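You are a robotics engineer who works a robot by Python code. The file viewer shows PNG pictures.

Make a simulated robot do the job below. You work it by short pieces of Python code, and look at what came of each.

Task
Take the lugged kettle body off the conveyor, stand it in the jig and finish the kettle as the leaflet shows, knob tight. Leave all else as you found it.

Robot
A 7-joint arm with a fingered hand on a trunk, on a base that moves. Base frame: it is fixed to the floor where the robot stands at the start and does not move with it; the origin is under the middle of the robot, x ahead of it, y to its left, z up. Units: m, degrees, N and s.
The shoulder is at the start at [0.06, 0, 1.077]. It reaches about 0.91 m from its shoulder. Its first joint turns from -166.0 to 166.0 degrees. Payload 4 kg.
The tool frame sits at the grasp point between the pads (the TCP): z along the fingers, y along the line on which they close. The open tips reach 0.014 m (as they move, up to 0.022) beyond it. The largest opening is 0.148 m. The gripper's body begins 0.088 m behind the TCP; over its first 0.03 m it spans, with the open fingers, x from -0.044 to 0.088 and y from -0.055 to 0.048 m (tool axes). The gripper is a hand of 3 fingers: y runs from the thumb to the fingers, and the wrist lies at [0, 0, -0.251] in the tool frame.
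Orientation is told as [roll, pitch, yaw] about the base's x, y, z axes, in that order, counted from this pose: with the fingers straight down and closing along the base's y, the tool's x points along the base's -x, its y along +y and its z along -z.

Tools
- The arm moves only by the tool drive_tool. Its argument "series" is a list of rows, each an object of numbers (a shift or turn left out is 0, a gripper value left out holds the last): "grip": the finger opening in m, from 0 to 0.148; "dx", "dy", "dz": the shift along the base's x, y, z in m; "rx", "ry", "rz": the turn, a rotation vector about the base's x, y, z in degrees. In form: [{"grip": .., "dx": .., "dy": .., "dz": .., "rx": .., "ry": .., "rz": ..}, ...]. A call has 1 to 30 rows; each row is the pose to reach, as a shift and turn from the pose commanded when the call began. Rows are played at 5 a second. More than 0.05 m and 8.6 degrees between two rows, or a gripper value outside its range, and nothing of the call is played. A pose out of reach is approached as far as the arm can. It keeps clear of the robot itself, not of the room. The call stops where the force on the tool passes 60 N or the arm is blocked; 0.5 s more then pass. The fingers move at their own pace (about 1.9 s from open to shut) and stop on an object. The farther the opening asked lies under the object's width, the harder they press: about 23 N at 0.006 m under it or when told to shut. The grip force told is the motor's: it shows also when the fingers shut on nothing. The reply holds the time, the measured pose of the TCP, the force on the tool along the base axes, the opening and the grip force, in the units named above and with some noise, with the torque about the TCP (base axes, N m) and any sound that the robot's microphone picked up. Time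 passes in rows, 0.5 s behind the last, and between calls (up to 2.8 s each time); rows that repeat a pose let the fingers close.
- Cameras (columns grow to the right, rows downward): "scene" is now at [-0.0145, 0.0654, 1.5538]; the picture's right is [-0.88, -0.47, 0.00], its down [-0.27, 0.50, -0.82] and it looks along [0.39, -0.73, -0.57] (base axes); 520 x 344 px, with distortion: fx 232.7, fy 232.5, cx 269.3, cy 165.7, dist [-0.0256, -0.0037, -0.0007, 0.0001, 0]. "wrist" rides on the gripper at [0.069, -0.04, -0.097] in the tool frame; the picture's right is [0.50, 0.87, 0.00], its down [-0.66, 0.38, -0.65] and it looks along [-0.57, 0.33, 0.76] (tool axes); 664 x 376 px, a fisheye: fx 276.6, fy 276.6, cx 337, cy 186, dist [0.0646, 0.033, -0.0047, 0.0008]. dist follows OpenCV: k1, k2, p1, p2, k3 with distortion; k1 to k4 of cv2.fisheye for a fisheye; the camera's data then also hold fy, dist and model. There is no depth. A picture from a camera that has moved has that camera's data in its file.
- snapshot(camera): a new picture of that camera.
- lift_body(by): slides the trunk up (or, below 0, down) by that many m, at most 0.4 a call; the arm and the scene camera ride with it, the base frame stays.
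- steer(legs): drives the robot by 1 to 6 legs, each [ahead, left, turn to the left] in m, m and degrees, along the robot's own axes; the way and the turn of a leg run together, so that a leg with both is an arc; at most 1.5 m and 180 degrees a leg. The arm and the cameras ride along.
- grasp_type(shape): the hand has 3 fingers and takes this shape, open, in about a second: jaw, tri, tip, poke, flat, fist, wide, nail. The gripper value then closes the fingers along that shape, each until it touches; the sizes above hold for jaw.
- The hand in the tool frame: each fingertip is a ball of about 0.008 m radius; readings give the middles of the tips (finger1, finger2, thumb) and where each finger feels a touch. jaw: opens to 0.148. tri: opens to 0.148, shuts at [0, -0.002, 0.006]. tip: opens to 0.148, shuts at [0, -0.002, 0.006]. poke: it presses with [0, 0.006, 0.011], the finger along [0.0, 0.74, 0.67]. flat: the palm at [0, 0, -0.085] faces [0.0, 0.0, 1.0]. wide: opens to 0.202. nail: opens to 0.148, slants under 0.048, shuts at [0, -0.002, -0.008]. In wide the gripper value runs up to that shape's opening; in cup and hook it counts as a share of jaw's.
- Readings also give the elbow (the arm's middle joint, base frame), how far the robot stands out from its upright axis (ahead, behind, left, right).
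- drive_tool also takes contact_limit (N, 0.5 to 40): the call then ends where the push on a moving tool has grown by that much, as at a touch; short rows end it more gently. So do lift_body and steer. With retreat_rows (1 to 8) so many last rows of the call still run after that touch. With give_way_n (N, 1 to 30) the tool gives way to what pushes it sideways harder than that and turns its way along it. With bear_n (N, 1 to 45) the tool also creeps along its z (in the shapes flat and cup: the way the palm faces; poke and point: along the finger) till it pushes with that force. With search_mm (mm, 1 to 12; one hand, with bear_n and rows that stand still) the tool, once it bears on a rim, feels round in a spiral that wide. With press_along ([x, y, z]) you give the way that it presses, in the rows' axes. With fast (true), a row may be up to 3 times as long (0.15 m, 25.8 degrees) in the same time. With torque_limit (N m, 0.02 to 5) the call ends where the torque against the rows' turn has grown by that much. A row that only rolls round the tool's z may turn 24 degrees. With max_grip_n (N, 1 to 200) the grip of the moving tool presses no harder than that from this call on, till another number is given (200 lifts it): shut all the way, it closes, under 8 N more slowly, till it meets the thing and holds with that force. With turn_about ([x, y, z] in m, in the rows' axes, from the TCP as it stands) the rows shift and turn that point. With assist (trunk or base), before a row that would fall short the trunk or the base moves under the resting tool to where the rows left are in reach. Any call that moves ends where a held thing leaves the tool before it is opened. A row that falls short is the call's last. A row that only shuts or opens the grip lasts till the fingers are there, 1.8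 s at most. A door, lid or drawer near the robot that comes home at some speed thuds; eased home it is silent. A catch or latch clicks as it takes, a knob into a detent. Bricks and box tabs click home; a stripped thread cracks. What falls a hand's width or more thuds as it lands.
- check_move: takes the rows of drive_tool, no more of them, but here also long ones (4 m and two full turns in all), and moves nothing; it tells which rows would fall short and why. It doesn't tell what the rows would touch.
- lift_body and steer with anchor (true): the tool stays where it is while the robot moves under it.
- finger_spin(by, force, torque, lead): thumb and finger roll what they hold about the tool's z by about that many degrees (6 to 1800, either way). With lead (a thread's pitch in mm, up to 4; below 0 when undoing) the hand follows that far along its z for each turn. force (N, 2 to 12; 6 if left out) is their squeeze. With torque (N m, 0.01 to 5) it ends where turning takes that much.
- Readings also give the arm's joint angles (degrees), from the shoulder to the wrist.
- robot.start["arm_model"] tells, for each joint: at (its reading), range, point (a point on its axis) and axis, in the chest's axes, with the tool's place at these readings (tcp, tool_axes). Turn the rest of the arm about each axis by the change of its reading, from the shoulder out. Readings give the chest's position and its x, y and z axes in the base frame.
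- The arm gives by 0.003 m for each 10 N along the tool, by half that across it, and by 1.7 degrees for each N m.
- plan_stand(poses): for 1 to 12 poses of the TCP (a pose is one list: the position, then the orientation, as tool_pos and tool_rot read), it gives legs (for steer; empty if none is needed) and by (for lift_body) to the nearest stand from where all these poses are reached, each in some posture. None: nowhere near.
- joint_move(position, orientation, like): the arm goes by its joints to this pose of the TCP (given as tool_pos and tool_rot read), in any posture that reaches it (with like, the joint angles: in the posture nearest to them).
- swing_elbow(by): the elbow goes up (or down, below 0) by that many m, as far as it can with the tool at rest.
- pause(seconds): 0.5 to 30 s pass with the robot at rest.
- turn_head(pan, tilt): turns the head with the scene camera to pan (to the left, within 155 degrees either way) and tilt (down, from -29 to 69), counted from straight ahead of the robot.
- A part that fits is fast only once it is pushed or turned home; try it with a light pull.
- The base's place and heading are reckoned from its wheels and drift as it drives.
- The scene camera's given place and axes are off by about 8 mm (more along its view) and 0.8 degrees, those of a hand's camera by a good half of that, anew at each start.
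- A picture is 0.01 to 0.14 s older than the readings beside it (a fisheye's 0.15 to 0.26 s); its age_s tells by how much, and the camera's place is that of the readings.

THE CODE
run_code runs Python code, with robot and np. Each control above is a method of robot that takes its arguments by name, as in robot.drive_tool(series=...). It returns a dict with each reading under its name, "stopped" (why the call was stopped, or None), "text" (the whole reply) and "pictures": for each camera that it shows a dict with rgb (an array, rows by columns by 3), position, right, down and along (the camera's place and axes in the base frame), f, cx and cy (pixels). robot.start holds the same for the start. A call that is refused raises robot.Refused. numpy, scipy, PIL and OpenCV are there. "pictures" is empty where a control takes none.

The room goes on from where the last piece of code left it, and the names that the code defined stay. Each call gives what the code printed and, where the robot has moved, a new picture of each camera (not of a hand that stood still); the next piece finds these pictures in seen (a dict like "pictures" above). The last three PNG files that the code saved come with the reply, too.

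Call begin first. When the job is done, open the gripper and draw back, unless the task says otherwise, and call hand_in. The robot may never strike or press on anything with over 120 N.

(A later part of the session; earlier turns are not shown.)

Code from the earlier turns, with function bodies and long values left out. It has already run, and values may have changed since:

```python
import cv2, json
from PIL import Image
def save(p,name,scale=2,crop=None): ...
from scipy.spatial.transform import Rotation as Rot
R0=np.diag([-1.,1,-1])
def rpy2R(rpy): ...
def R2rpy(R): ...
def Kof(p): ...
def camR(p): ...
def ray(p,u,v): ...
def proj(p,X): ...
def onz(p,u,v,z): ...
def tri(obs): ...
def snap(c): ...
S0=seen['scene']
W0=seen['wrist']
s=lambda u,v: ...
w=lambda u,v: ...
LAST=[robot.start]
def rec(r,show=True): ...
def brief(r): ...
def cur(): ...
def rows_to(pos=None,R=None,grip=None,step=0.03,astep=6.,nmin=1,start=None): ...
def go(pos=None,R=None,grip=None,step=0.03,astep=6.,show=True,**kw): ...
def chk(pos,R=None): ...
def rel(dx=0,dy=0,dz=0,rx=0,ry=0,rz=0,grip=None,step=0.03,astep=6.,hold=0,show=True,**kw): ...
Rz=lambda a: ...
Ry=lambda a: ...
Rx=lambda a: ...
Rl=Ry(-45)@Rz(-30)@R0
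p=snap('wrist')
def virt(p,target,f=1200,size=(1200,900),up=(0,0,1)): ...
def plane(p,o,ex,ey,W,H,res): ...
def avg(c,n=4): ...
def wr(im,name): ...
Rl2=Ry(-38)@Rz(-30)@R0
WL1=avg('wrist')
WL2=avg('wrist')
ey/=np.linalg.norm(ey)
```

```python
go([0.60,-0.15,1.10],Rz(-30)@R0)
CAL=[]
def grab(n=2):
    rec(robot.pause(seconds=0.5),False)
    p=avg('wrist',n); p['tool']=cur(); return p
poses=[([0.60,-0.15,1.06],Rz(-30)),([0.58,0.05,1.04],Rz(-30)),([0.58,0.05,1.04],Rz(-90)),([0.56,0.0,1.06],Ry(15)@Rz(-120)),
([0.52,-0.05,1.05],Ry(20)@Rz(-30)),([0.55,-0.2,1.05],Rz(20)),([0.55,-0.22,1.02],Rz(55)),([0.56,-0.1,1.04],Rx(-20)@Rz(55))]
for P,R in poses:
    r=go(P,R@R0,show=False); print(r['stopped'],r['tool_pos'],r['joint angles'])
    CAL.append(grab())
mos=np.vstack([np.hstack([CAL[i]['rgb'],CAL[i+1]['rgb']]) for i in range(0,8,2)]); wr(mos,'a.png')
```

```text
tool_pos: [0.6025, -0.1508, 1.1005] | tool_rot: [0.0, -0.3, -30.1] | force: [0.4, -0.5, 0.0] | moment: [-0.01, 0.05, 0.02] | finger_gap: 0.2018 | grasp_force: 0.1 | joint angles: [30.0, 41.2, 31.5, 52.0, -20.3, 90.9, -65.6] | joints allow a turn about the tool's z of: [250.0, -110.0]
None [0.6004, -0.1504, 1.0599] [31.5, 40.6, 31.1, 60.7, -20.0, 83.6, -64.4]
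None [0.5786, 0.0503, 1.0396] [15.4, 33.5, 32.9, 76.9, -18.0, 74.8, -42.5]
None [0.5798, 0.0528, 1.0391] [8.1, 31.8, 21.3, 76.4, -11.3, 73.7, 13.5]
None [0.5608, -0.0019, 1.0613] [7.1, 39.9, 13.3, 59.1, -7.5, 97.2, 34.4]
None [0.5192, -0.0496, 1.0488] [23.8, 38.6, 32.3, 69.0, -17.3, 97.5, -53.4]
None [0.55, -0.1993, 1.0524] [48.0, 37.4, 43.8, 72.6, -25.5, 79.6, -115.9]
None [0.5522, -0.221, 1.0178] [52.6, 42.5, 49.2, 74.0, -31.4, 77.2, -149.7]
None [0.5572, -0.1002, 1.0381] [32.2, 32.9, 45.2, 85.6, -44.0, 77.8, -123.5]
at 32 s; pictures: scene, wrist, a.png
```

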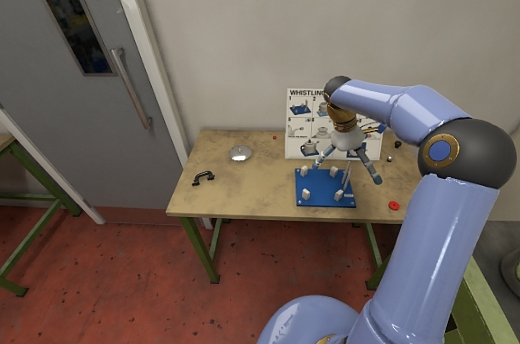

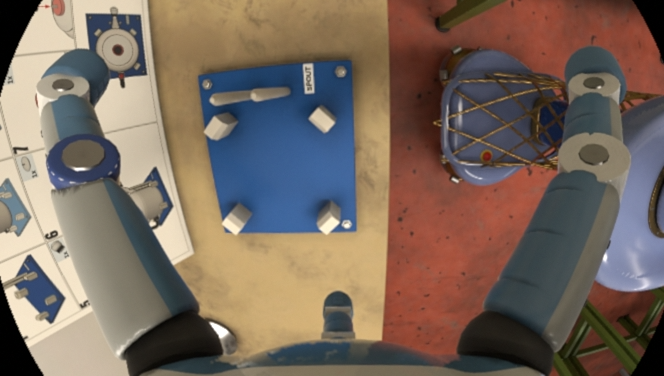

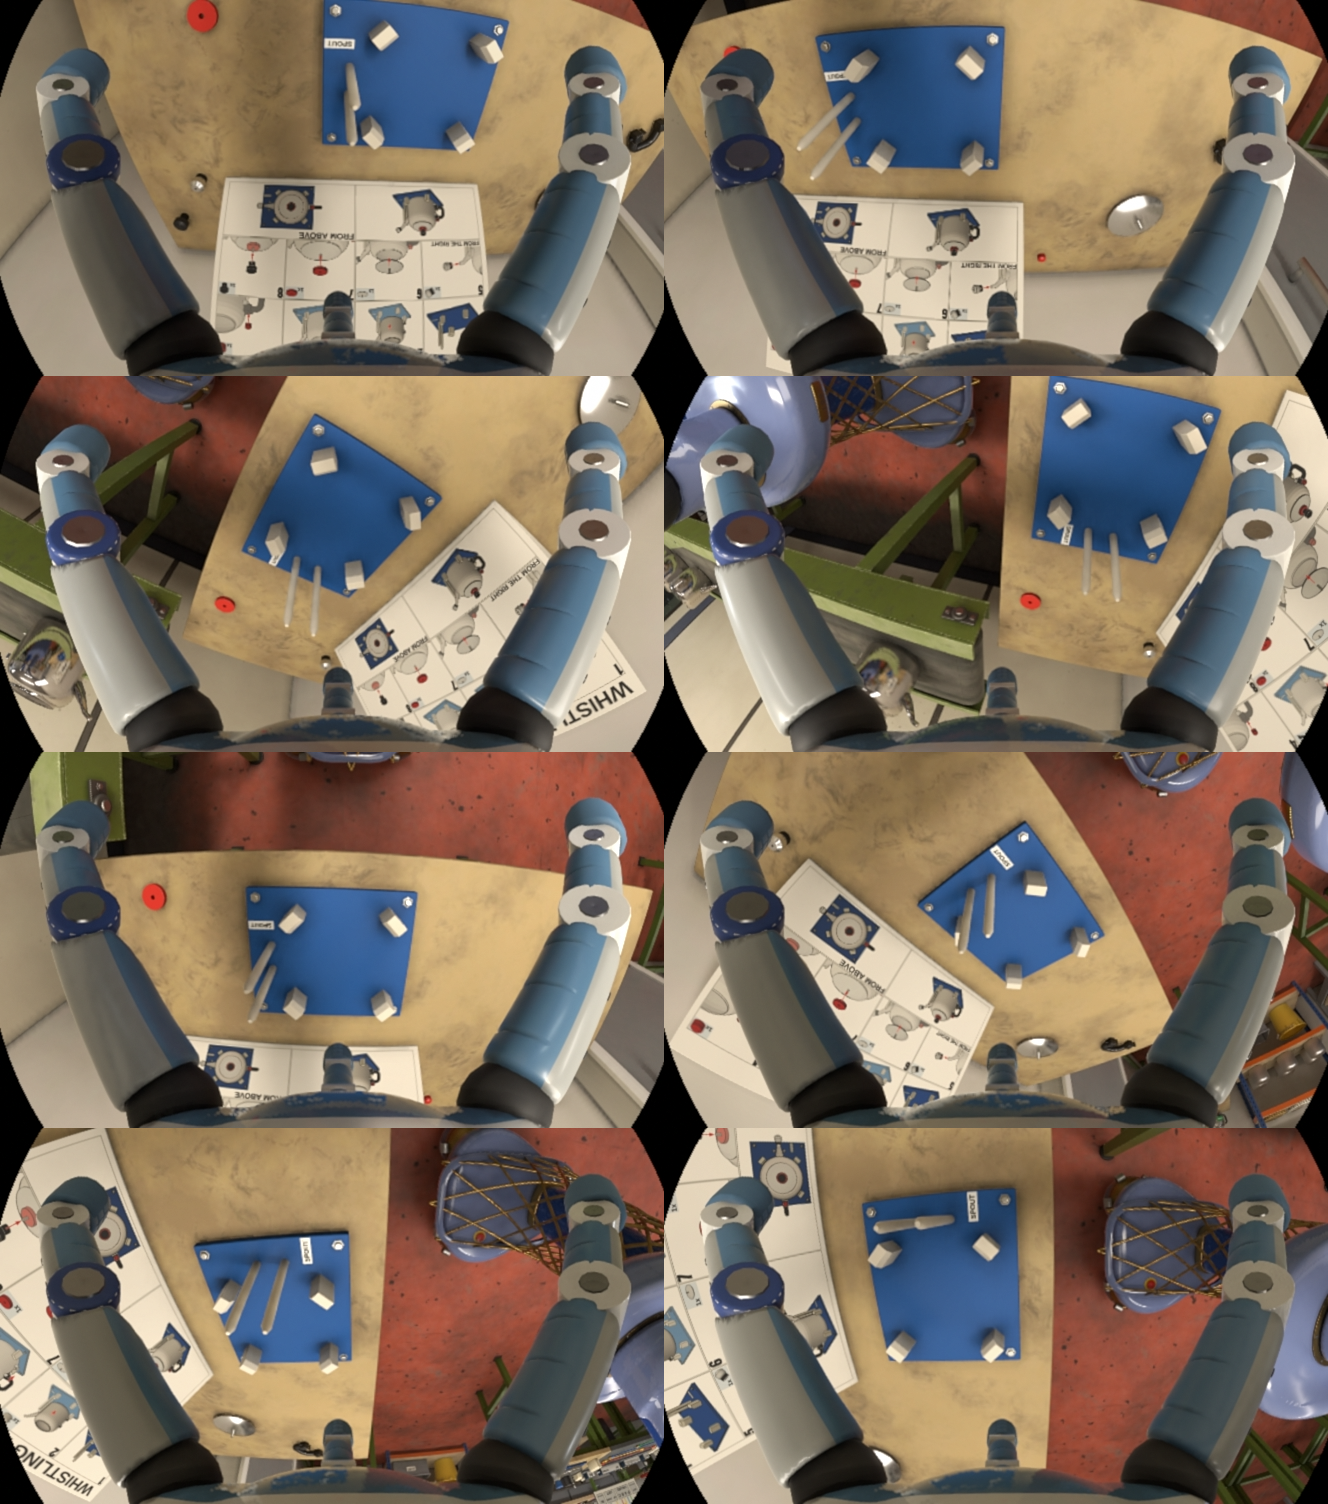

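```python
from scipy.optimize import least_squares
def corr(p,x):
    q=dict(p); R=camR(p); q['position']=np.array(p['position'])+R@x[:3]
    R2=R@Rot.from_rotvec(x[3:6]).as_matrix(); q['right'],q['down'],q['along']=R2.T; return q
def rays(p,uv):
    n=cv2.fisheye.undistortPoints(np.array(uv,float).reshape(-1,1,2),Kof(p),np.array(p['dist'],float).reshape(4,1))[:,0] if p['model']=='fisheye' else cv2.undistortPoints(np.array(uv,float).reshape(-1,1,2),Kof(p),np.array(p['dist'],float))[:,0]
    d=np.c_[n,np.ones(len(n))]; return d/np.linalg.norm(d,axis=1)[:,None]
# mask of hand (wide)
hm=np.full((376,664),255,np.uint8)
cv2.fillPoly(hm,[np.array([[0,0],[70,0],[70,40],[115,45],[130,170],[215,310],[230,340],[315,335],[318,285],[358,285],[360,335],[450,345],[480,295],[550,165],[560,45],[600,40],[600,0],[664,0],[664,376],[0,376]])],0)
sift=cv2.SIFT_create(contrastThreshold=0.01)
planes=[(np.array([0.78,0.25,0.812]),np.array([0,-1.,0]),np.array([-1.,0,0]),900,400,0.0008),
        (np.array([0.92,0.10,1.10]),np.array([0,-1.,0]),ey,560,380,0.0008)]
M=[]
for o,ex_,ey_,W,H,res in planes:
    F=[]
    for p in CAL:
        im=cv2.cvtColor(plane(p,o,ex_,ey_,W,H,res),cv2.COLOR_RGB2GRAY)
        q=dict(p);q['rgb']=hm; mk=cv2.erode((plane(q,o,ex_,ey_,W,H,res)>250).astype(np.uint8),np.ones((15,15)))
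        k,d=sift.detectAndCompute(im,mk)
        if d is None: F.append(None); continue
        xy=np.array([x.pt for x in k]); X=o+xy[:,:1]*res*ex_+xy[:,1:]*res*ey_
        F.append((xy,d,proj(p,X)))
    for i in range(8):
        for j in range(i+1,8):
            if F[i] is None or F[j] is None or len(F[j][1])<2: continue
            for a,b in cv2.BFMatcher().knnMatch(F[i][1],F[j][1],k=2):
                if a.distance<0.7*b.distance and np.linalg.norm(F[i][0][a.queryIdx]-F[j][0][a.trainIdx])<25:
                    M.append((i,j,*F[i][2][a.queryIdx],*F[j][2][a.trainIdx]))
    print(len(M))
M=np.array(M); I=M[:,0].astype(int);J=M[:,1].astype(int)
di=rays(CAL[0],M[:,2:4]);dj=rays(CAL[0],M[:,4:6])
def epi(x,ret=False):
    C=[corr(p,x) for p in CAL]; Ps=np.array([c['position'] for c in C]);Rs=np.array([camR(c) for c in C])
    a=np.einsum('nij,nj->ni',Rs[I],di);b=np.einsum('nij,nj->ni',Rs[J],dj)
    n=np.cross(a,b);nn=np.linalg.norm(n,axis=1);t=Ps[J]-Ps[I]
    s=np.einsum('ni,ni->n',np.cross(t,b),n)/nn**2; u=np.einsum('ni,ni->n',np.cross(t,a),n)/nn**2
    e=np.einsum('ni,ni->n',t,n)/nn/np.hypot(s,u)*277
    if ret: return e,(Ps[I]+a*s[:,None]+Ps[J]+b*u[:,None])/2
    return e
print(np.median(abs(epi(np.zeros(6)))))
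f=least_squares(lambda x:np.r_[epi(x),x[:3]/0.005,x[3:]/0.01],np.zeros(6),loss='soft_l1',f_scale=0.4,x_scale=0.01)
print(f.x[:3],np.degrees(f.x[3:]),np.median(abs(epi(f.x))))
print(np.sqrt(np.diag(np.linalg.inv(f.jac.T@f.jac)))*0.4)
e,X=epi(f.x,True)
sel=(abs(X[:,2]-0.81)<0.03)&(X[:,0]<0.78)&(abs(e)<0.6)
print(np.histogram(X[sel,2],bins=np.arange(0.79,0.84,0.002)))
XC=f.x.copy()
```

```text
765
1736
1.0628515146006188
[-0.00037563  0.01258585 -0.00212774] [0.50729402 0.08026651 0.36017201] 0.4142708998471944
[0.0002023  0.00028895 0.00019754 0.00053812 0.00047825 0.00032589]
(array([ 0,  0,  1,  0,  1,  2,  1,  5, 10,  8,  4,  4,  8, 16, 11, 29, 56,
       83, 52, 39, 17, 27, 15, 21]), array([0.79 , 0.792, 0.794, 0.796, 0.798, 0.8  , 0.802, 0.804, 0.806,
       0.808, 0.81 , 0.812, 0.814, 0.816, 0.818, 0.82 , 0.822, 0.824,
       0.826, 0.828, 0.83 , 0.832, 0.834, 0.836, 0.838]))
at 32 s; pictures: none, as the robot has not moved
```

```python
print(LAST[0]['fingertips'])
def tipdraw(p,r,x,sc=2.5):
    im=cv2.resize(p['rgb'],None,fx=sc,fy=sc,interpolation=cv2.INTER_CUBIC)
    P,R=np.array(r['tool_pos']),rpy2R(r['tool_rot'])
    for xx,col in((np.zeros(6),(255,0,0)),(x,(0,255,0))):
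        q=corr(p,xx)
        for t in r['fingertips']:
            X=P+R@np.array(t); uv=(proj(q,X)[0]+.5)*sc-.5; rad=0.008/np.linalg.norm(X-q['position'])*277*sc
            cv2.circle(im,tuple(int(v) for v in uv),int(rad),col,1)
    return im
wr(tipdraw(CAL[-1],LAST[0],XC),'a.png')
wr(tipdraw(robot.start['pictures']['wrist'],robot.start,XC),'b.png')
for i in range(8):
    print(i,[ (round(np.median(e[(I==i)&(J==j)]),2),int(((I==i)&(J==j)).sum())) if ((I==i)&(J==j)).any() else None for j in range(i+1,8)])
for p in CAL:
    P,R=p['tool']; print((R.T@(p['position']-P)).round(4),(R.T@camR(p)).round(3).ravel())
```

```text
[[0.095, 0.0556, -0.0125], [-0.0956, 0.0549, -0.0124], [-0.0006, -0.1089, -0.0133]]
0 [(np.float64(-0.37), 136), (np.float64(-0.47), 143), (np.float64(-1.03), 38), (np.float64(0.15), 61), (np.float64(0.63), 199), (np.float64(0.06), 29), (np.float64(0.56), 67)]
1 [(np.float64(-0.29), 162), (np.float64(-0.6), 20), (np.float64(-0.35), 75), (np.float64(0.26), 117), (np.float64(-0.23), 24), (np.float64(0.05), 31)]
2 [(np.float64(0.05), 90), (np.float64(-0.24), 51), (np.float64(0.17), 73), (np.float64(-0.45), 14), (np.float64(-0.16), 24)]
3 [(np.float64(-1.06), 22), (np.float64(-0.31), 7), (np.float64(-1.14), 1), (np.float64(-1.46), 5)]
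4 [(np.float64(0.68), 52), (np.float64(0.05), 29), (np.float64(0.54), 70)]
5 [(np.float64(-0.44), 89), (np.float64(0.81), 58)]
6 [(np.float64(0.05), 49)]
7 []
[ 0.0696 -0.039  -0.0955] [ 0.5   -0.655 -0.567  0.866  0.379  0.326  0.001 -0.654  0.757]
[ 0.068  -0.0403 -0.0972] [ 0.501 -0.653 -0.567  0.865  0.379  0.328  0.    -0.655  0.755]
[ 0.0673 -0.0391 -0.0974] [ 0.502 -0.655 -0.565  0.865  0.38   0.328 -0.    -0.653  0.757]
[ 0.068  -0.039  -0.0976] [ 0.502 -0.654 -0.567  0.865  0.378  0.329 -0.001 -0.655  0.755]
[ 0.0692 -0.04   -0.0982] [ 0.501 -0.657 -0.564  0.866  0.381  0.325  0.001 -0.651  0.759]
[ 0.0673 -0.0408 -0.0961] [ 0.5   -0.654 -0.568  0.866  0.379  0.326  0.002 -0.655  0.756]
[ 0.0675 -0.0384 -0.0975] [ 0.498 -0.658 -0.564  0.867  0.377  0.326 -0.002 -0.652  0.759]
[ 0.0696 -0.0406 -0.0985] [ 0.501 -0.655 -0.566  0.865  0.38   0.327  0.001 -0.653  0.757]
at 32 s; pictures: a.png, b.png
```

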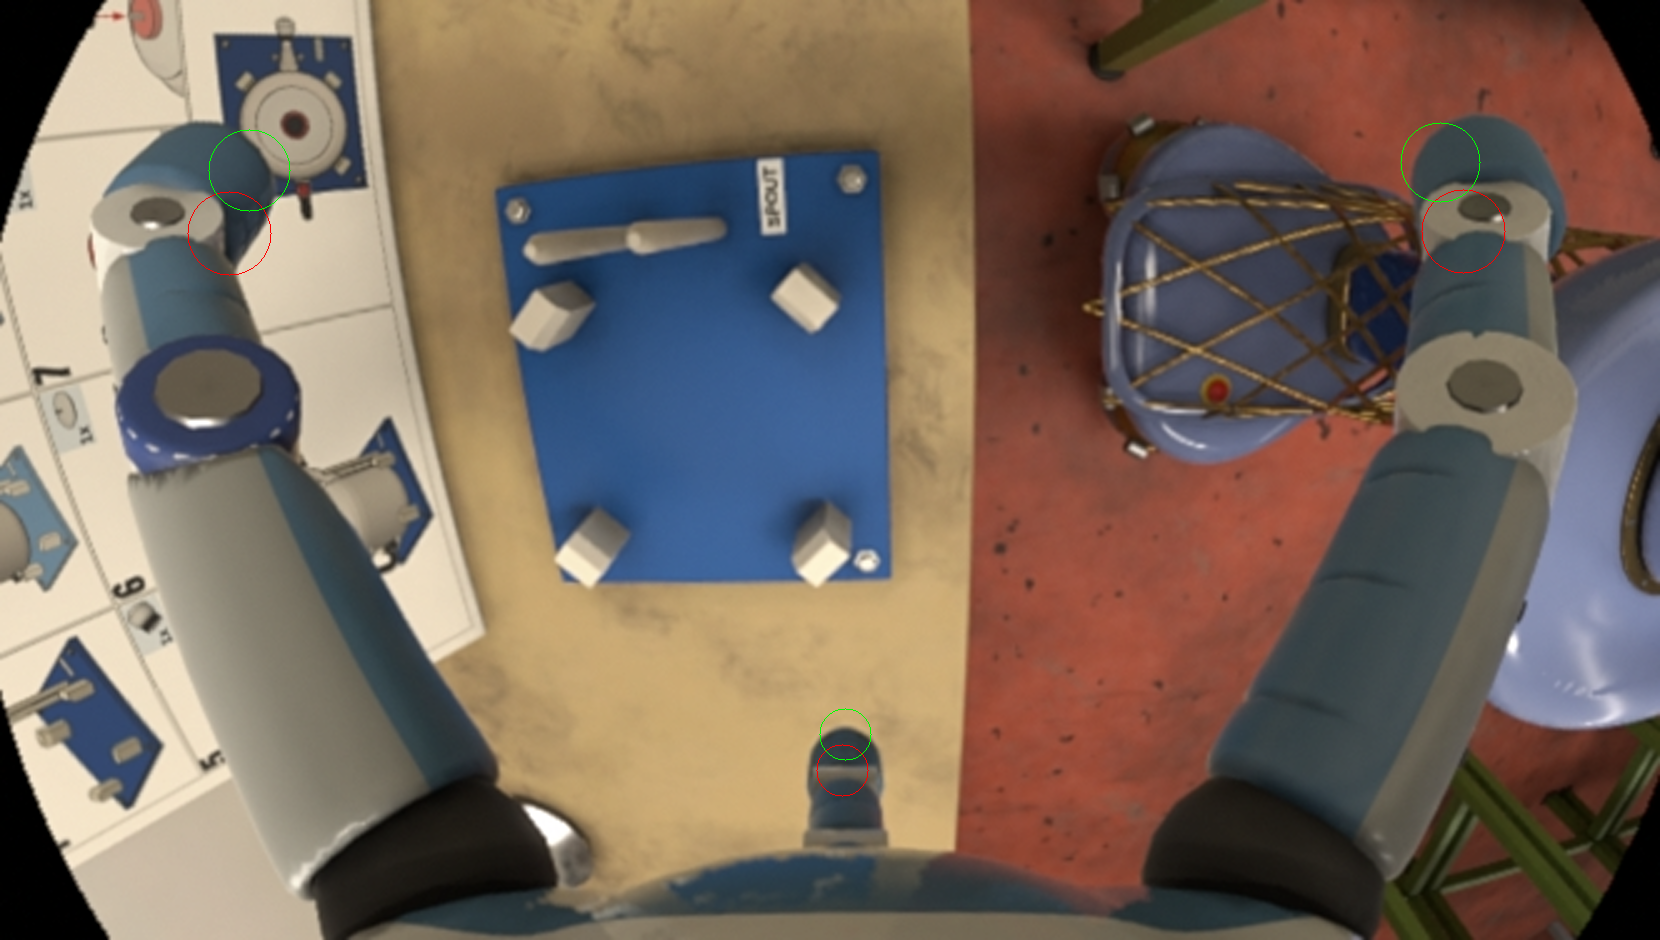

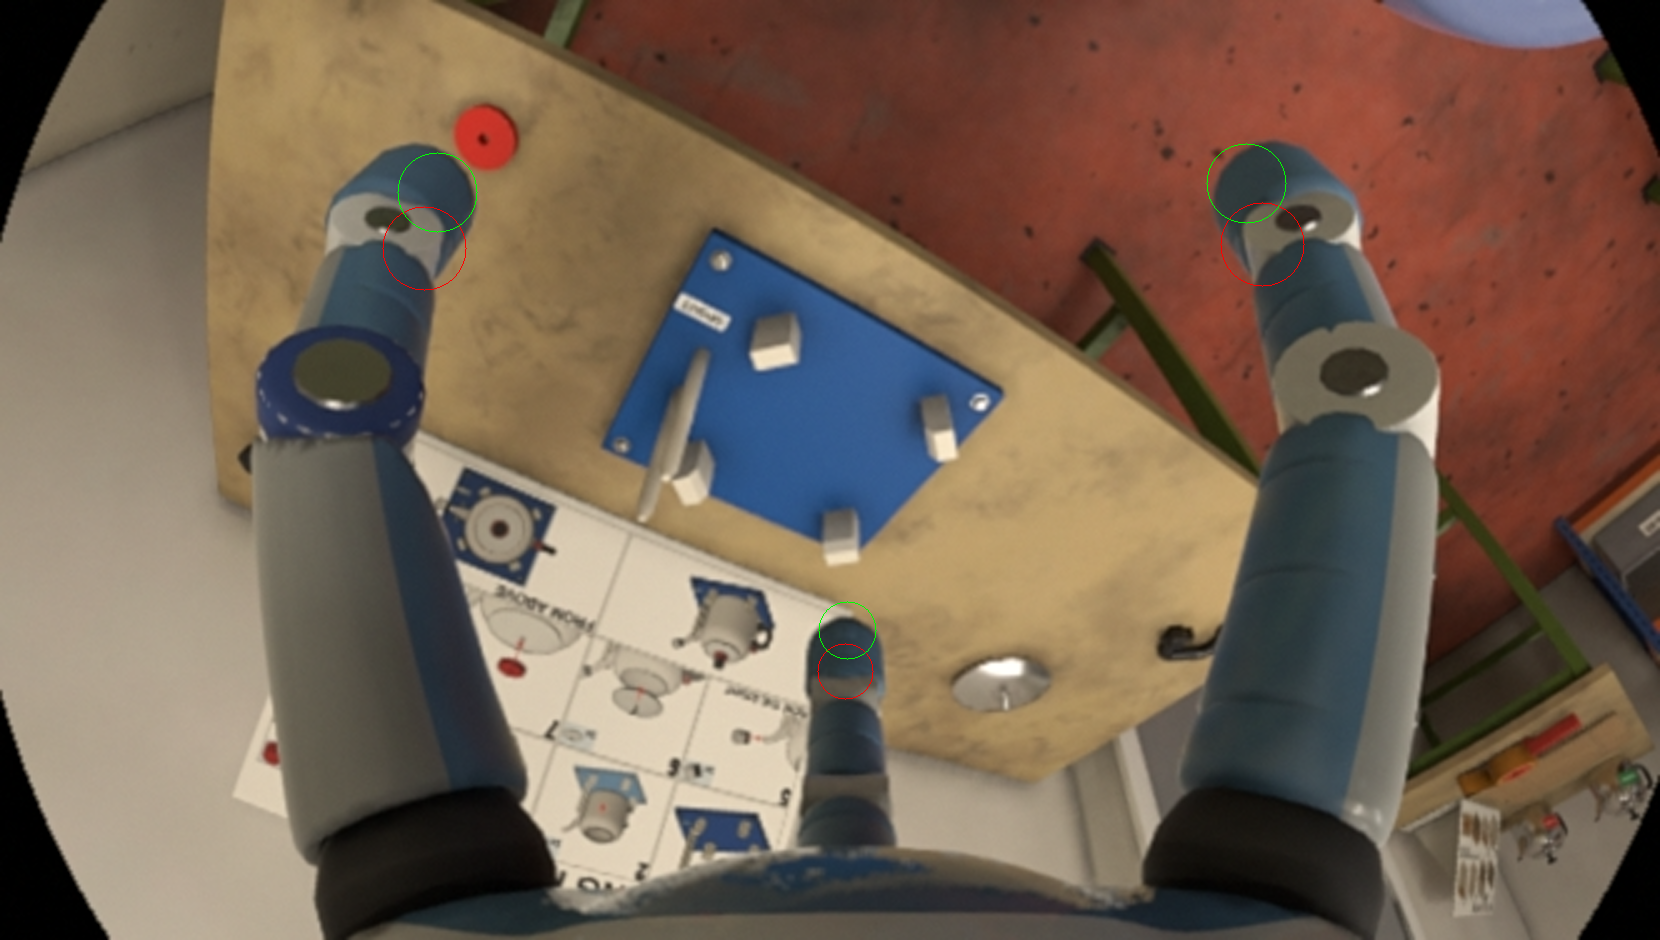

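```python
poses=[([0.55,-0.1,1.06],Rx(25)@Rz(-30)),([0.55,-0.05,1.04],Rx(35)@Rz(-60)),([0.58,0.10,1.04],Rx(-35)@Rz(-30)),([0.58,0.10,1.02],Rx(-35)@Rz(-100)),
([0.62,0.15,0.98],Ry(-25)@Rz(-60)),([0.60,0.15,0.95],Rz(-30)),([0.47,0.1,1.02],Ry(35)@Rz(-30)),([0.60,-0.05,1.08],Ry(-25)@Rz(-30))]
for P,R in poses:
    r=go(P,R@R0,show=False); print(r['stopped'],r['tool_pos'],r['joint angles'])
    CAL.append(grab())
CAL+= [WL1,WL2]
mos=np.vstack([np.hstack([CAL[i]['rgb'],CAL[i+1]['rgb']]) for i in range(8,16,2)]); wr(mos,'a.png')
```

```text
None [0.5515, -0.1002, 1.0604] [47.0, 37.8, 40.7, 73.2, 1.0, 82.0, -71.8]
None [0.55, -0.0491, 1.0409] [45.2, 37.6, 37.0, 80.3, 13.1, 76.6, -46.5]
None [0.5788, 0.0993, 1.0416] [-13.4, 43.7, 22.0, 64.0, -44.1, 95.7, -23.8]
None [0.5811, 0.0989, 1.0184] [-18.9, 44.0, 11.5, 65.6, -38.3, 90.6, 45.3]
None [0.6201, 0.1506, 0.9815] [0.7, 30.1, 25.8, 95.6, -35.1, 37.9, 13.5]
None [0.6, 0.1517, 0.9495] [6.8, 47.2, 39.2, 73.5, -29.4, 69.0, -26.6]
None [0.4682, 0.101, 1.0185] [12.3, 46.6, 41.1, 70.6, -13.9, 104.5, -32.3]
None [0.6001, -0.0491, 1.0802] [42.8, 19.8, 45.7, 96.5, -18.6, 45.1, -51.7]
at 55 s; pictures: scene, wrist, a.png
```

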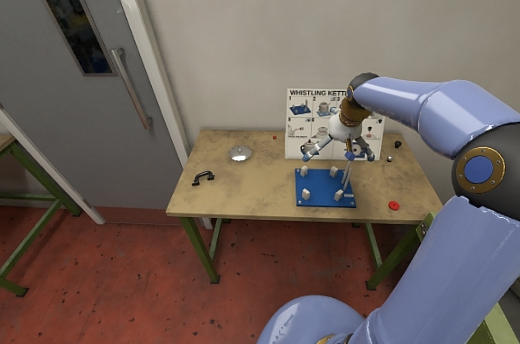

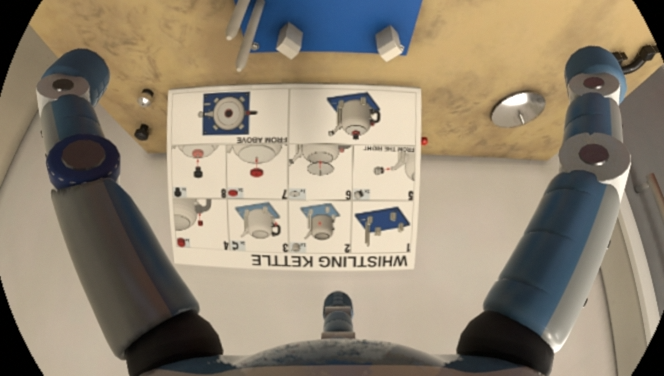

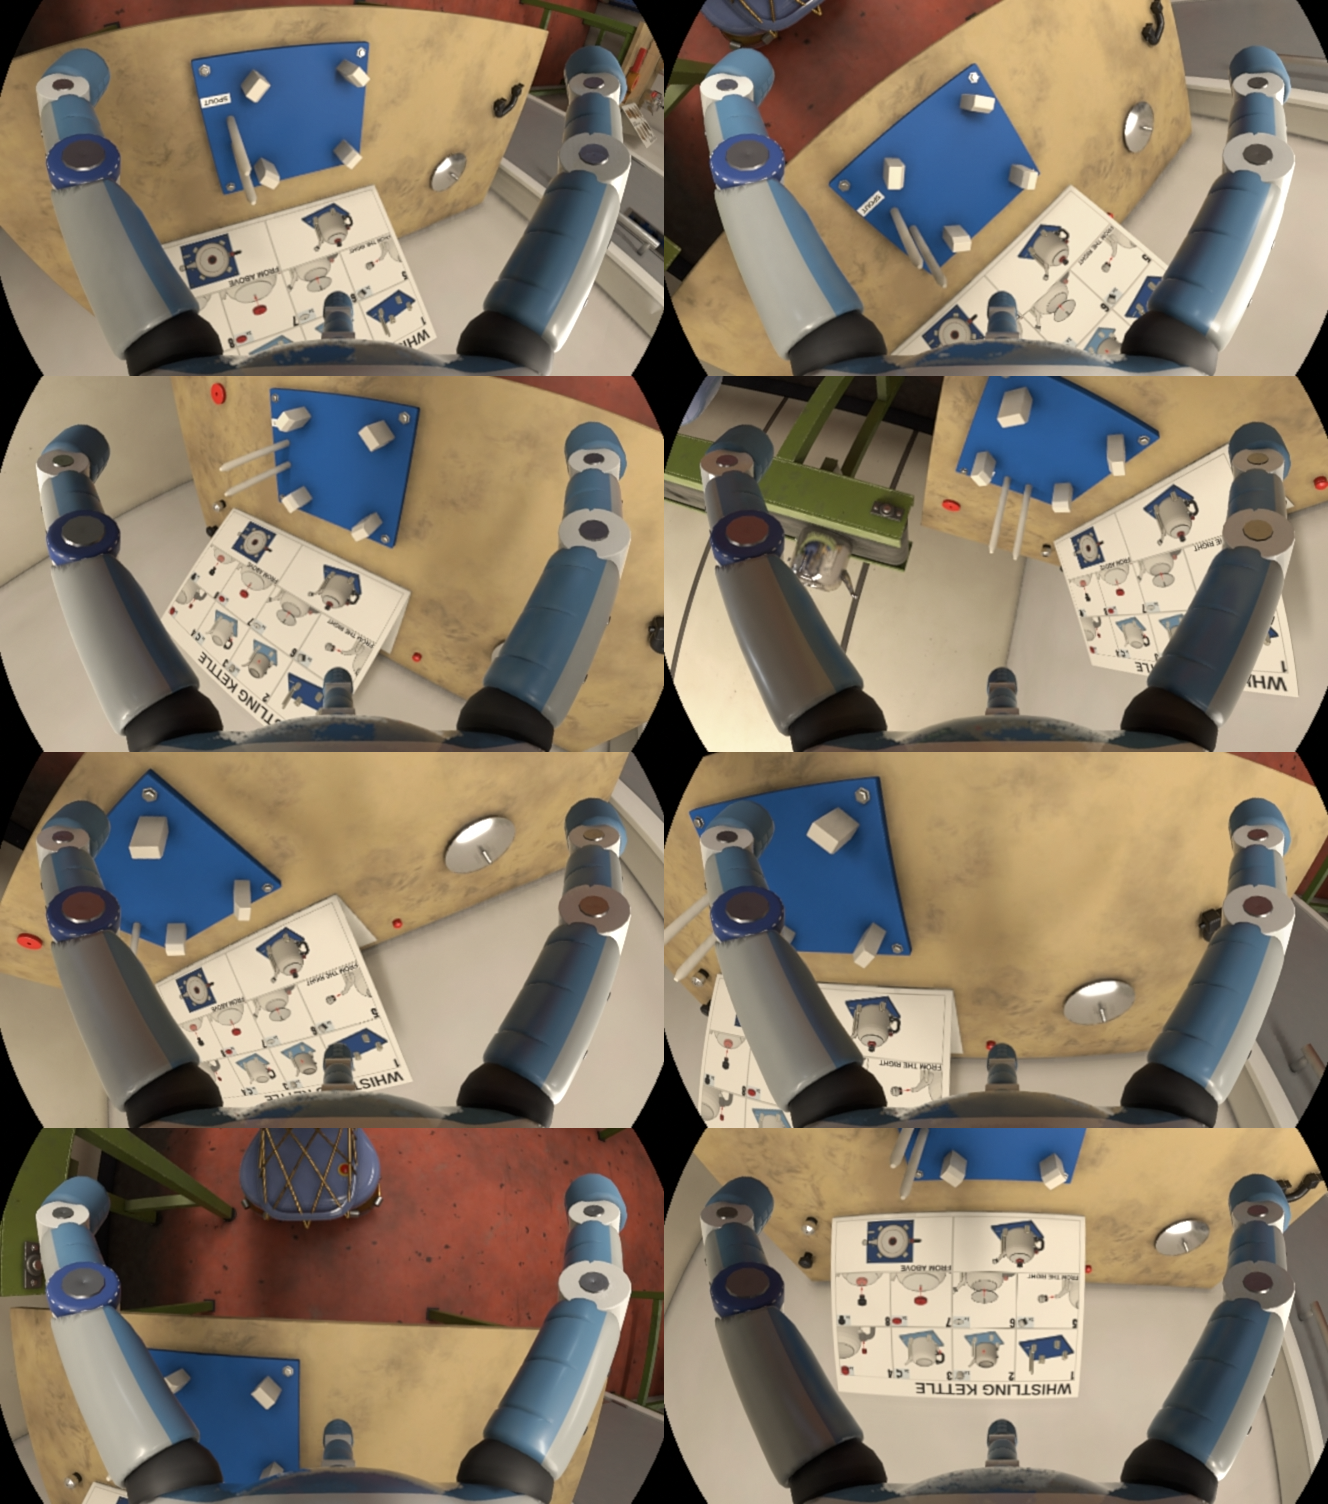

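```python
N=len(CAL)
planes=[(np.array([0.98,0.42,0.812]),np.array([0,-1.,0]),np.array([-1.,0,0]),1100,600,0.0008),
        (np.array([0.92,0.10,1.10]),np.array([0,-1.,0]),ey,560,380,0.0008)]
M=[]
for o,ex_,ey_,W,H,res in planes:
    F=[]
    for p in CAL:
        im=cv2.cvtColor(plane(p,o,ex_,ey_,W,H,res),cv2.COLOR_RGB2GRAY)
        q=dict(p);q['rgb']=hm; mk=cv2.erode((plane(q,o,ex_,ey_,W,H,res)>250).astype(np.uint8),np.ones((15,15)))
        k,d=sift.detectAndCompute(im,mk)
        if d is None: F.append(None); continue
        ok=np.array([x.size<14 for x in k]); 
        xy=np.array([x.pt for x in k])[ok]; X=o+xy[:,:1]*res*ex_+xy[:,1:]*res*ey_
        F.append((xy,d[ok],proj(p,X)) if ok.sum()>2 else None)
    for i in range(N):
        for j in range(i+1,N):
            if F[i] is None or F[j] is None: continue
            mm=[]
            for a,b in cv2.BFMatcher().knnMatch(F[i][1],F[j][1],k=2):
                if a.distance<0.7*b.distance and np.linalg.norm(F[i][0][a.queryIdx]-F[j][0][a.trainIdx])<25:
                    mm.append((a.distance,(i,j,*F[i][2][a.queryIdx],*F[j][2][a.trainIdx])))
            mm.sort(); M+=[m[1] for m in mm[:40]]
    print(len(M))
M=np.array(M); I=M[:,0].astype(int);J=M[:,1].astype(int)
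di=rays(CAL[0],M[:,2:4]);dj=rays(CAL[0],M[:,4:6])
P0=np.array([p['position'] for p in CAL]);RR0=np.array([camR(p) for p in CAL])
def epi2(x,ret=False):
    v=x[6:].reshape(N,6)
    Ps=P0+RR0@x[:3]+v[:,:3]; Rs=Rot.from_rotvec(v[:,3:]).as_matrix()@RR0@Rot.from_rotvec(x[3:6]).as_matrix()
    a=np.einsum('nij,nj->ni',Rs[I],di);b=np.einsum('nij,nj->ni',Rs[J],dj)
    n=np.cross(a,b);nn=np.linalg.norm(n,axis=1);t=Ps[J]-Ps[I]
    s=np.einsum('ni,ni->n',np.cross(t,b),n)/nn**2; u=np.einsum('ni,ni->n',np.cross(t,a),n)/nn**2
    e=np.einsum('ni,ni->n',t,n)/nn/np.hypot(s,u)*277
    if ret: return e,(Ps[I]+a*s[:,None]+Ps[J]+b*u[:,None])/2,Ps,Rs
    return e
def cost(x):
    v=x[6:].reshape(N,6); e=epi2(x)/0.5
    return np.r_[np.sign(e)*np.sqrt(np.log1p(e*e)),x[:3]/0.005,x[3:6]/0.01,(v[:,:3]/0.001).ravel(),(v[:,3:]/0.002).ravel()]
f=least_squares(cost,np.r_[XC*0.6,np.zeros(6*N)],x_scale=0.003,max_nfev=40)
print(f.x[:3],np.degrees(f.x[3:6]),np.median(abs(epi2(f.x))))
print(np.sqrt(np.diag(np.linalg.inv(f.jac.T@f.jac)))[:6])
print((f.x[6:].reshape(N,6)*[1000,1000,1000,57.3,57.3,57.3]).round(2))
e,X,Ps,Rs=epi2(f.x,True)
sel=(abs(X[:,2]-0.815)<0.02)&(X[:,0]<0.78)&(abs(e)<0.6)&(X[:,1]>0.07)
print(np.percentile(X[sel,2],[10,25,50,75,90]),sel.sum())
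XC=f.x[:6].copy()
wr(tipdraw(robot.start['pictures']['wrist'],robot.start,XC),'b.png')
```

```text
3048
6523
[0.00010036 0.00748668 0.00041414] [ 0.15210087 -0.02567757  0.25652368] 0.08412855103923562
[0.00040852 0.0005391  0.00059168 0.00080886 0.00097253 0.00107305]
[[-0.04 -0.03  1.03 -0.   -0.07 -0.02]
 [-0.12  1.15  0.14 -0.06  0.02 -0.05]
 [ 0.48  0.71 -0.33 -0.01 -0.01 -0.04]
 [-0.1   0.53 -0.69  0.07  0.04 -0.01]
 [ 1.18  0.43  0.69  0.07 -0.    0.02]
 [-1.3  -0.   -0.24  0.01 -0.01  0.04]
 [ 0.15 -0.63  0.15 -0.06 -0.04  0.11]
 [ 0.46 -0.11 -0.51 -0.02  0.08 -0.07]
 [ 0.04 -0.34 -0.1  -0.01 -0.05 -0.1 ]
 [-0.03 -0.74 -0.63  0.11 -0.04 -0.05]
 [-0.45 -0.14 -0.08 -0.1   0.02  0.03]
 [-1.1  -0.34 -0.5  -0.04  0.1  -0.03]
 [ 0.27  0.09 -0.31  0.08  0.09  0.04]
 [ 0.34 -0.96 -0.45 -0.04  0.04  0.06]
 [-0.1  -0.31 -0.29 -0.03  0.04  0.11]
 [ 0.32  0.55 -0.18  0.01 -0.01 -0.05]
 [ 0.51 -0.23  0.56  0.01 -0.07 -0.05]
 [-0.52  0.37  1.75  0.2  -0.1   0.05]]
[0.81942237 0.82006016 0.82082977 0.8215101  0.82222967] 414
at 55 s; pictures: b.png
```

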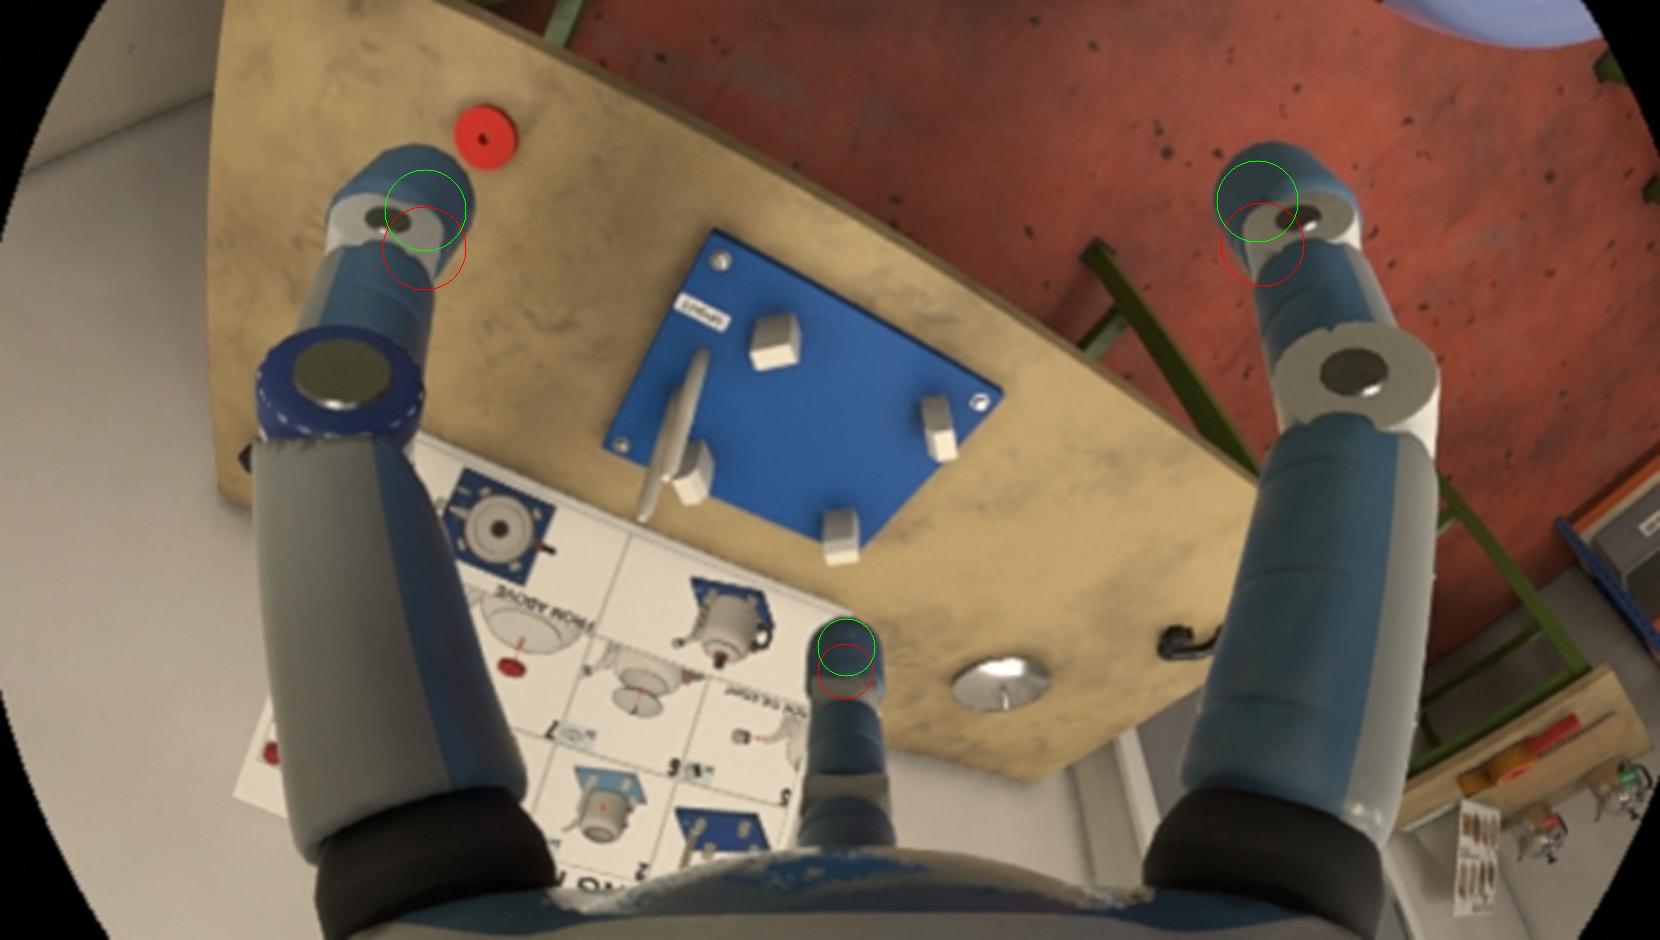

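```python
CC=[]
for i,p in enumerate(CAL):
    q=dict(p); q['position']=Ps[i]; q['right'],q['down'],q['along']=Rs[i].T; CC.append(q)
ZB=0.8208
def ortho(p,cx,cy,z,half=0.12,res=0.0003,grid=0.02,halfy=None):
    hy=halfy or half
    W=int(2*hy/res);H=int(2*half/res)
    im=plane(p,[cx+half,cy+hy,z],[0,-1,0],[-1,0,0],W,H,res).copy()
    if grid:
        for x in np.arange(np.ceil((cx-half)/grid),np.floor((cx+half)/grid)+1)*grid:
            v=int(round((cx+half-x)/res)); cv2.putText(im,'%.3f'%x,(0,v+4),0,0.45,(255,255,0),1)
            for y in np.arange(np.ceil((cy-hy)/grid),np.floor((cy+hy)/grid)+1)*grid:
                u=int(round((cy+hy-y)/res)); cv2.drawMarker(im,(u,v),(0,255,0),cv2.MARKER_CROSS,7,1)
        for y in np.arange(np.ceil((cy-hy)/grid),np.floor((cy+hy)/grid)+1)*grid:
            u=int(round((cy+hy-y)/res)); cv2.putText(im,'%.3f'%y,(u-24,12),0,0.4,(255,255,0),1)
    return im
wr(np.vstack([np.hstack([ortho(CC[k],0.635,-0.06,0.829,0.11,halfy=0.125) for k in ks]) for ks in((1,3),(4,7))]),'a.png')
```

```text
at 55 s; pictures: a.png
```

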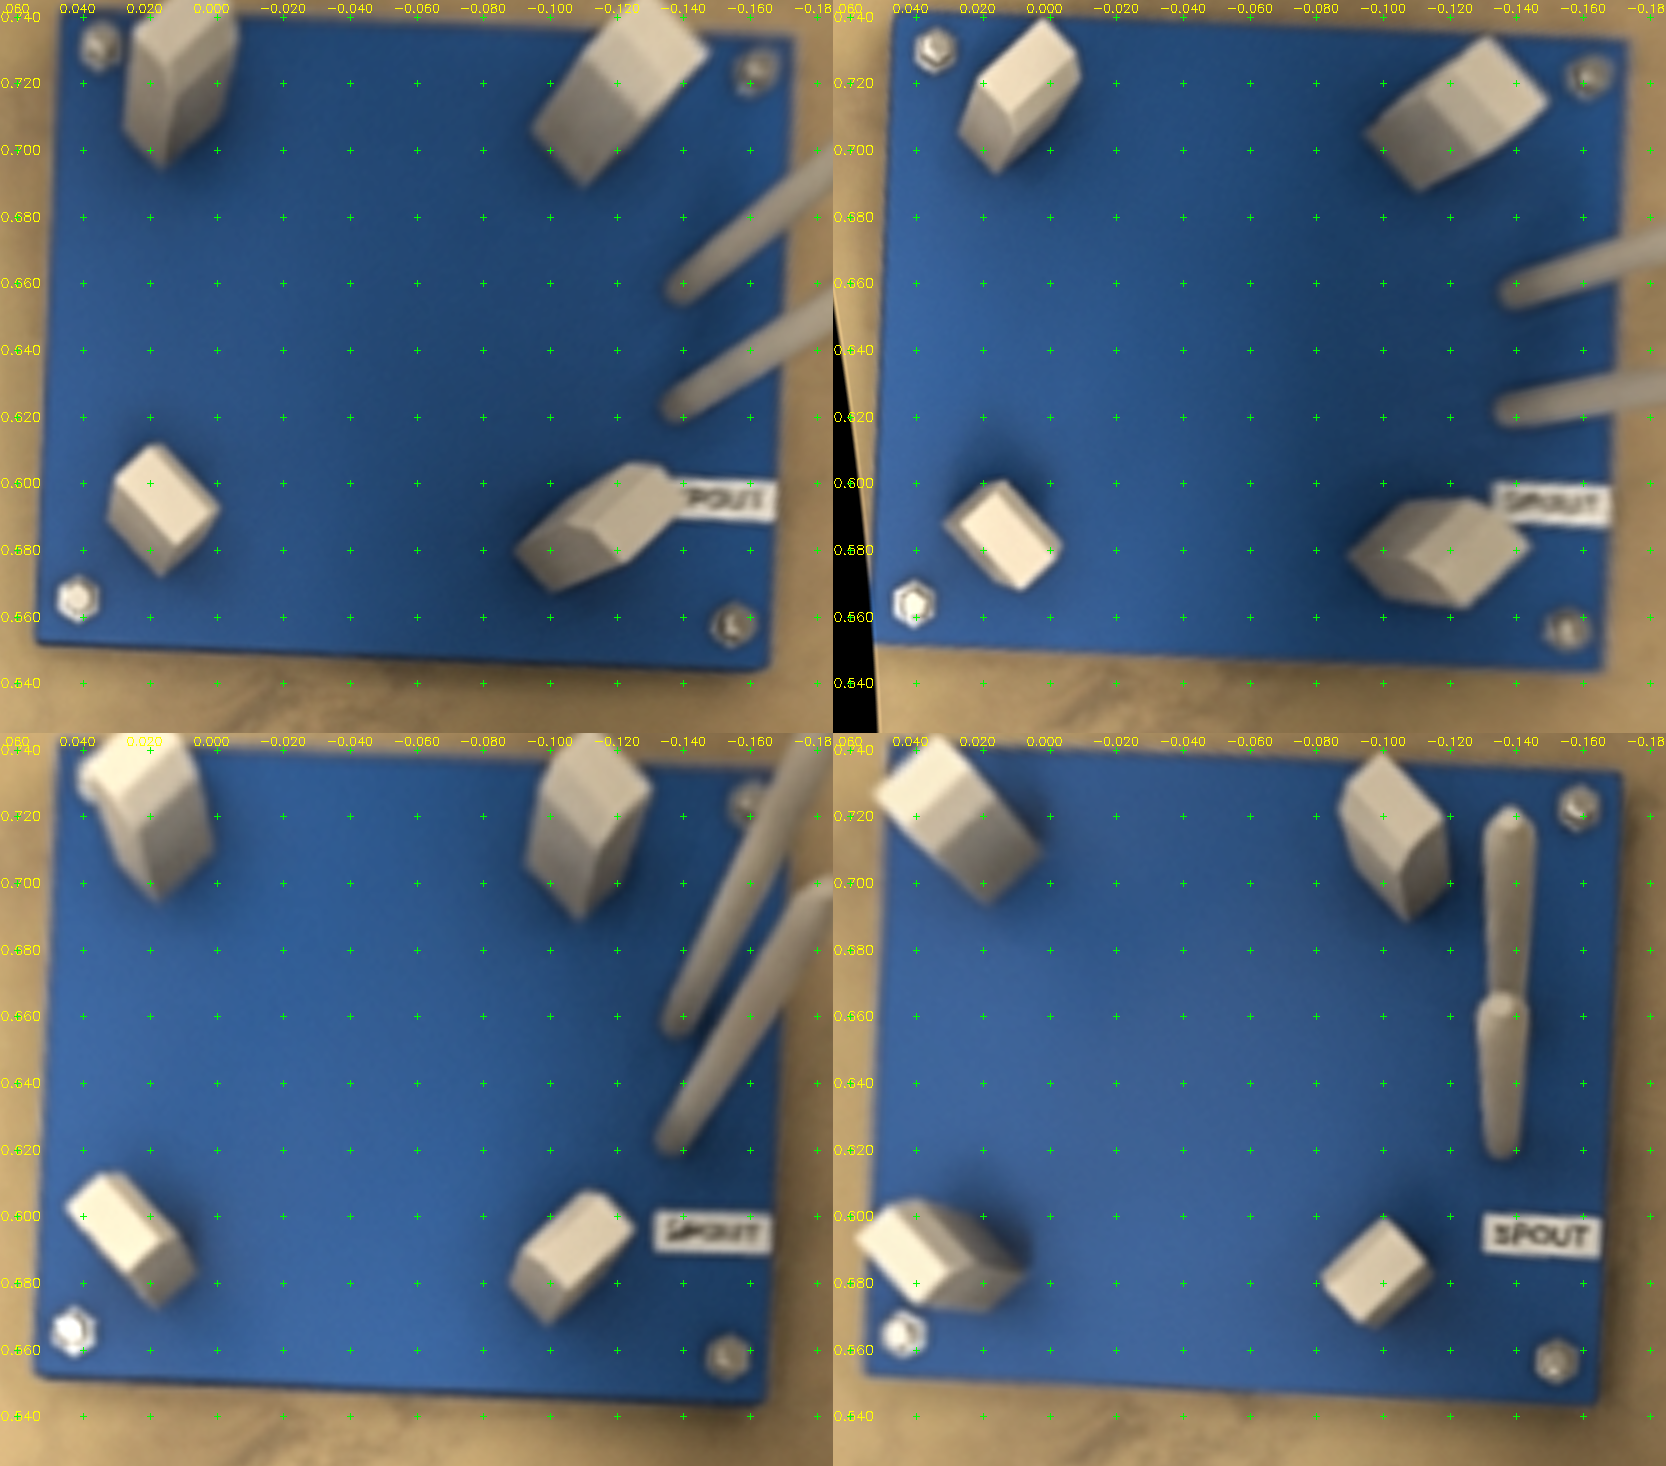

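```python
print(tri([(CC[3],222,300),(CC[11],160,185),(robot.start['pictures']['scene'],285,200)]))
print(tri([(CC[11],192,218),(robot.start['pictures']['scene'],255,174)]))
rec(robot.turn_head(pan=-75,tilt=45))
chk([0.15,-0.55,1.2],Rz(-120)@R0)
```

```text
(array([ 0.2443, -0.5341,  0.9639]), [0.0027, 0.0146, 0.0135])
(array([ 0.3649, -0.5312,  1.0341]), [0.0036, 0.0036])
tool_pos: [0.6001, -0.0493, 1.08] | tool_rot: [13.3, -21.4, -32.4] | force: [-0.3, 0.1, -0.6] | moment: [0.03, 0.02, 0.04] | finger_gap: 0.2018 | grasp_force: 0.1 | joint angles: [42.8, 19.9, 45.7, 96.5, -18.6, 45.1, -51.7]
would fall short: row 5 (row 5: joint 6 at its end (1 is at the shoulder); short by 0.01 m and 1.0 degrees; the last pose is in reach with the trunk moved by 0.05 m; with assist the robot looks for a place from which the rows are in reach)
fingertips at the last pose, as now bent (base frame): [[0.246, -0.496, 1.213], [0.15, -0.661, 1.213], [0.056, -0.496, 1.215]]
at 57 s; pictures: scene, wrist
```

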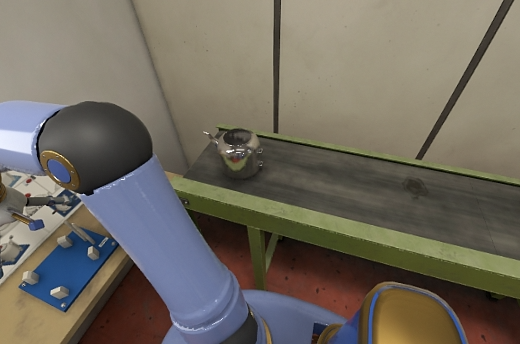

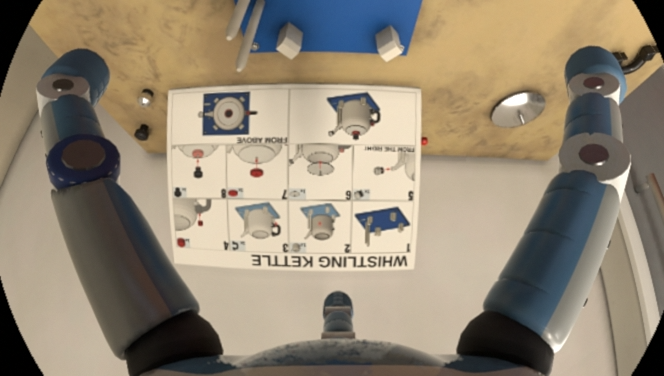

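```python
def look(n=3):
    rec(robot.pause(seconds=0.5),False)
    ps=[]
    for i in range(n):
        ps.append(snap('wrist'))
    q=dict(ps[-1]); q['rgb']=np.mean([x['rgb'].astype(float) for x in ps],0).round().astype(np.uint8)
    for k in('position','right','down','along'): q[k]=np.mean([x[k] for x in ps],0)
    q=corr(q,XC); q['tool']=cur(); return q
rec(robot.lift_body(by=0.07))
go([0.45,-0.25,1.18],Rz(-60)@R0)
K=[]
for P,R in [([0.25,-0.46,1.17],Rz(-120)),([0.20,-0.52,1.17],Rz(-30)),([0.33,-0.5,1.16],Rz(-180))]:
    chk(P,R@R0)
    if len(K)<2:
        go(P,R@R0); K.append(look())
wr(np.vstack([cv2.resize(k['rgb'],None,fx=2,fy=2,interpolation=cv2.INTER_CUBIC) for k in K]),'a.png')
```

```text
tool_pos: [0.6015, -0.0494, 1.1491] | tool_rot: [13.3, -21.4, -32.4] | force: [0.2, -0.1, -0.9] | moment: [-0.04, -0.01, 0.0] | finger_gap: 0.2018 | grasp_force: 0.1 | joint angles: [43.3, 20.0, 46.5, 96.0, -19.0, 45.6, -51.4]
tool_pos: [0.4485, -0.2516, 1.1814] | tool_rot: [-0.3, 0.1, -60.2] | force: [0.4, 0.2, 0.1] | moment: [0.0, 0.03, -0.02] | finger_gap: 0.2018 | grasp_force: 0.0 | joint angles: [59.6, 21.1, 36.5, 82.6, -12.8, 80.5, -52.6] | joints allow a turn about the tool's z of: [240.0, -150.0]
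every row is in reach
fingertips at the last pose, as now bent (base frame): [[0.346, -0.403, 1.182], [0.251, -0.568, 1.183], [0.156, -0.404, 1.183]]
tool_pos: [0.2505, -0.4553, 1.1709] | tool_rot: [0.1, 0.2, -120.1] | force: [-0.6, 0.4, 0.5] | moment: [0.01, -0.01, 0.02] | finger_gap: 0.2018 | grasp_force: 0.0 | joint angles: [78.2, 24.5, 15.5, 75.9, -6.3, 80.4, -32.9] | joints allow a turn about the tool's z of: [220.0, -150.0]
every row is in reach
fingertips at the last pose, as now bent (base frame): [[0.145, -0.428, 1.181], [0.311, -0.523, 1.182], [0.146, -0.617, 1.182]]
tool_pos: [0.1991, -0.5247, 1.1688] | tool_rot: [0.2, -0.4, -29.5] | force: [-0.4, 1.3, -0.1] | moment: [0.0, 0.01, -0.02] | finger_gap: 0.2018 | grasp_force: 0.1 | joint angles: [92.7, 36.4, 32.6, 60.8, -18.3, 87.3, -125.1] | joints allow a turn about the tool's z of: [320.0, -50.0]
every row is in reach
fingertips at the last pose, as now bent (base frame): [[0.426, -0.554, 1.173], [0.235, -0.553, 1.173], [0.331, -0.389, 1.174]]
at 68 s; pictures: scene, wrist, a.png
```

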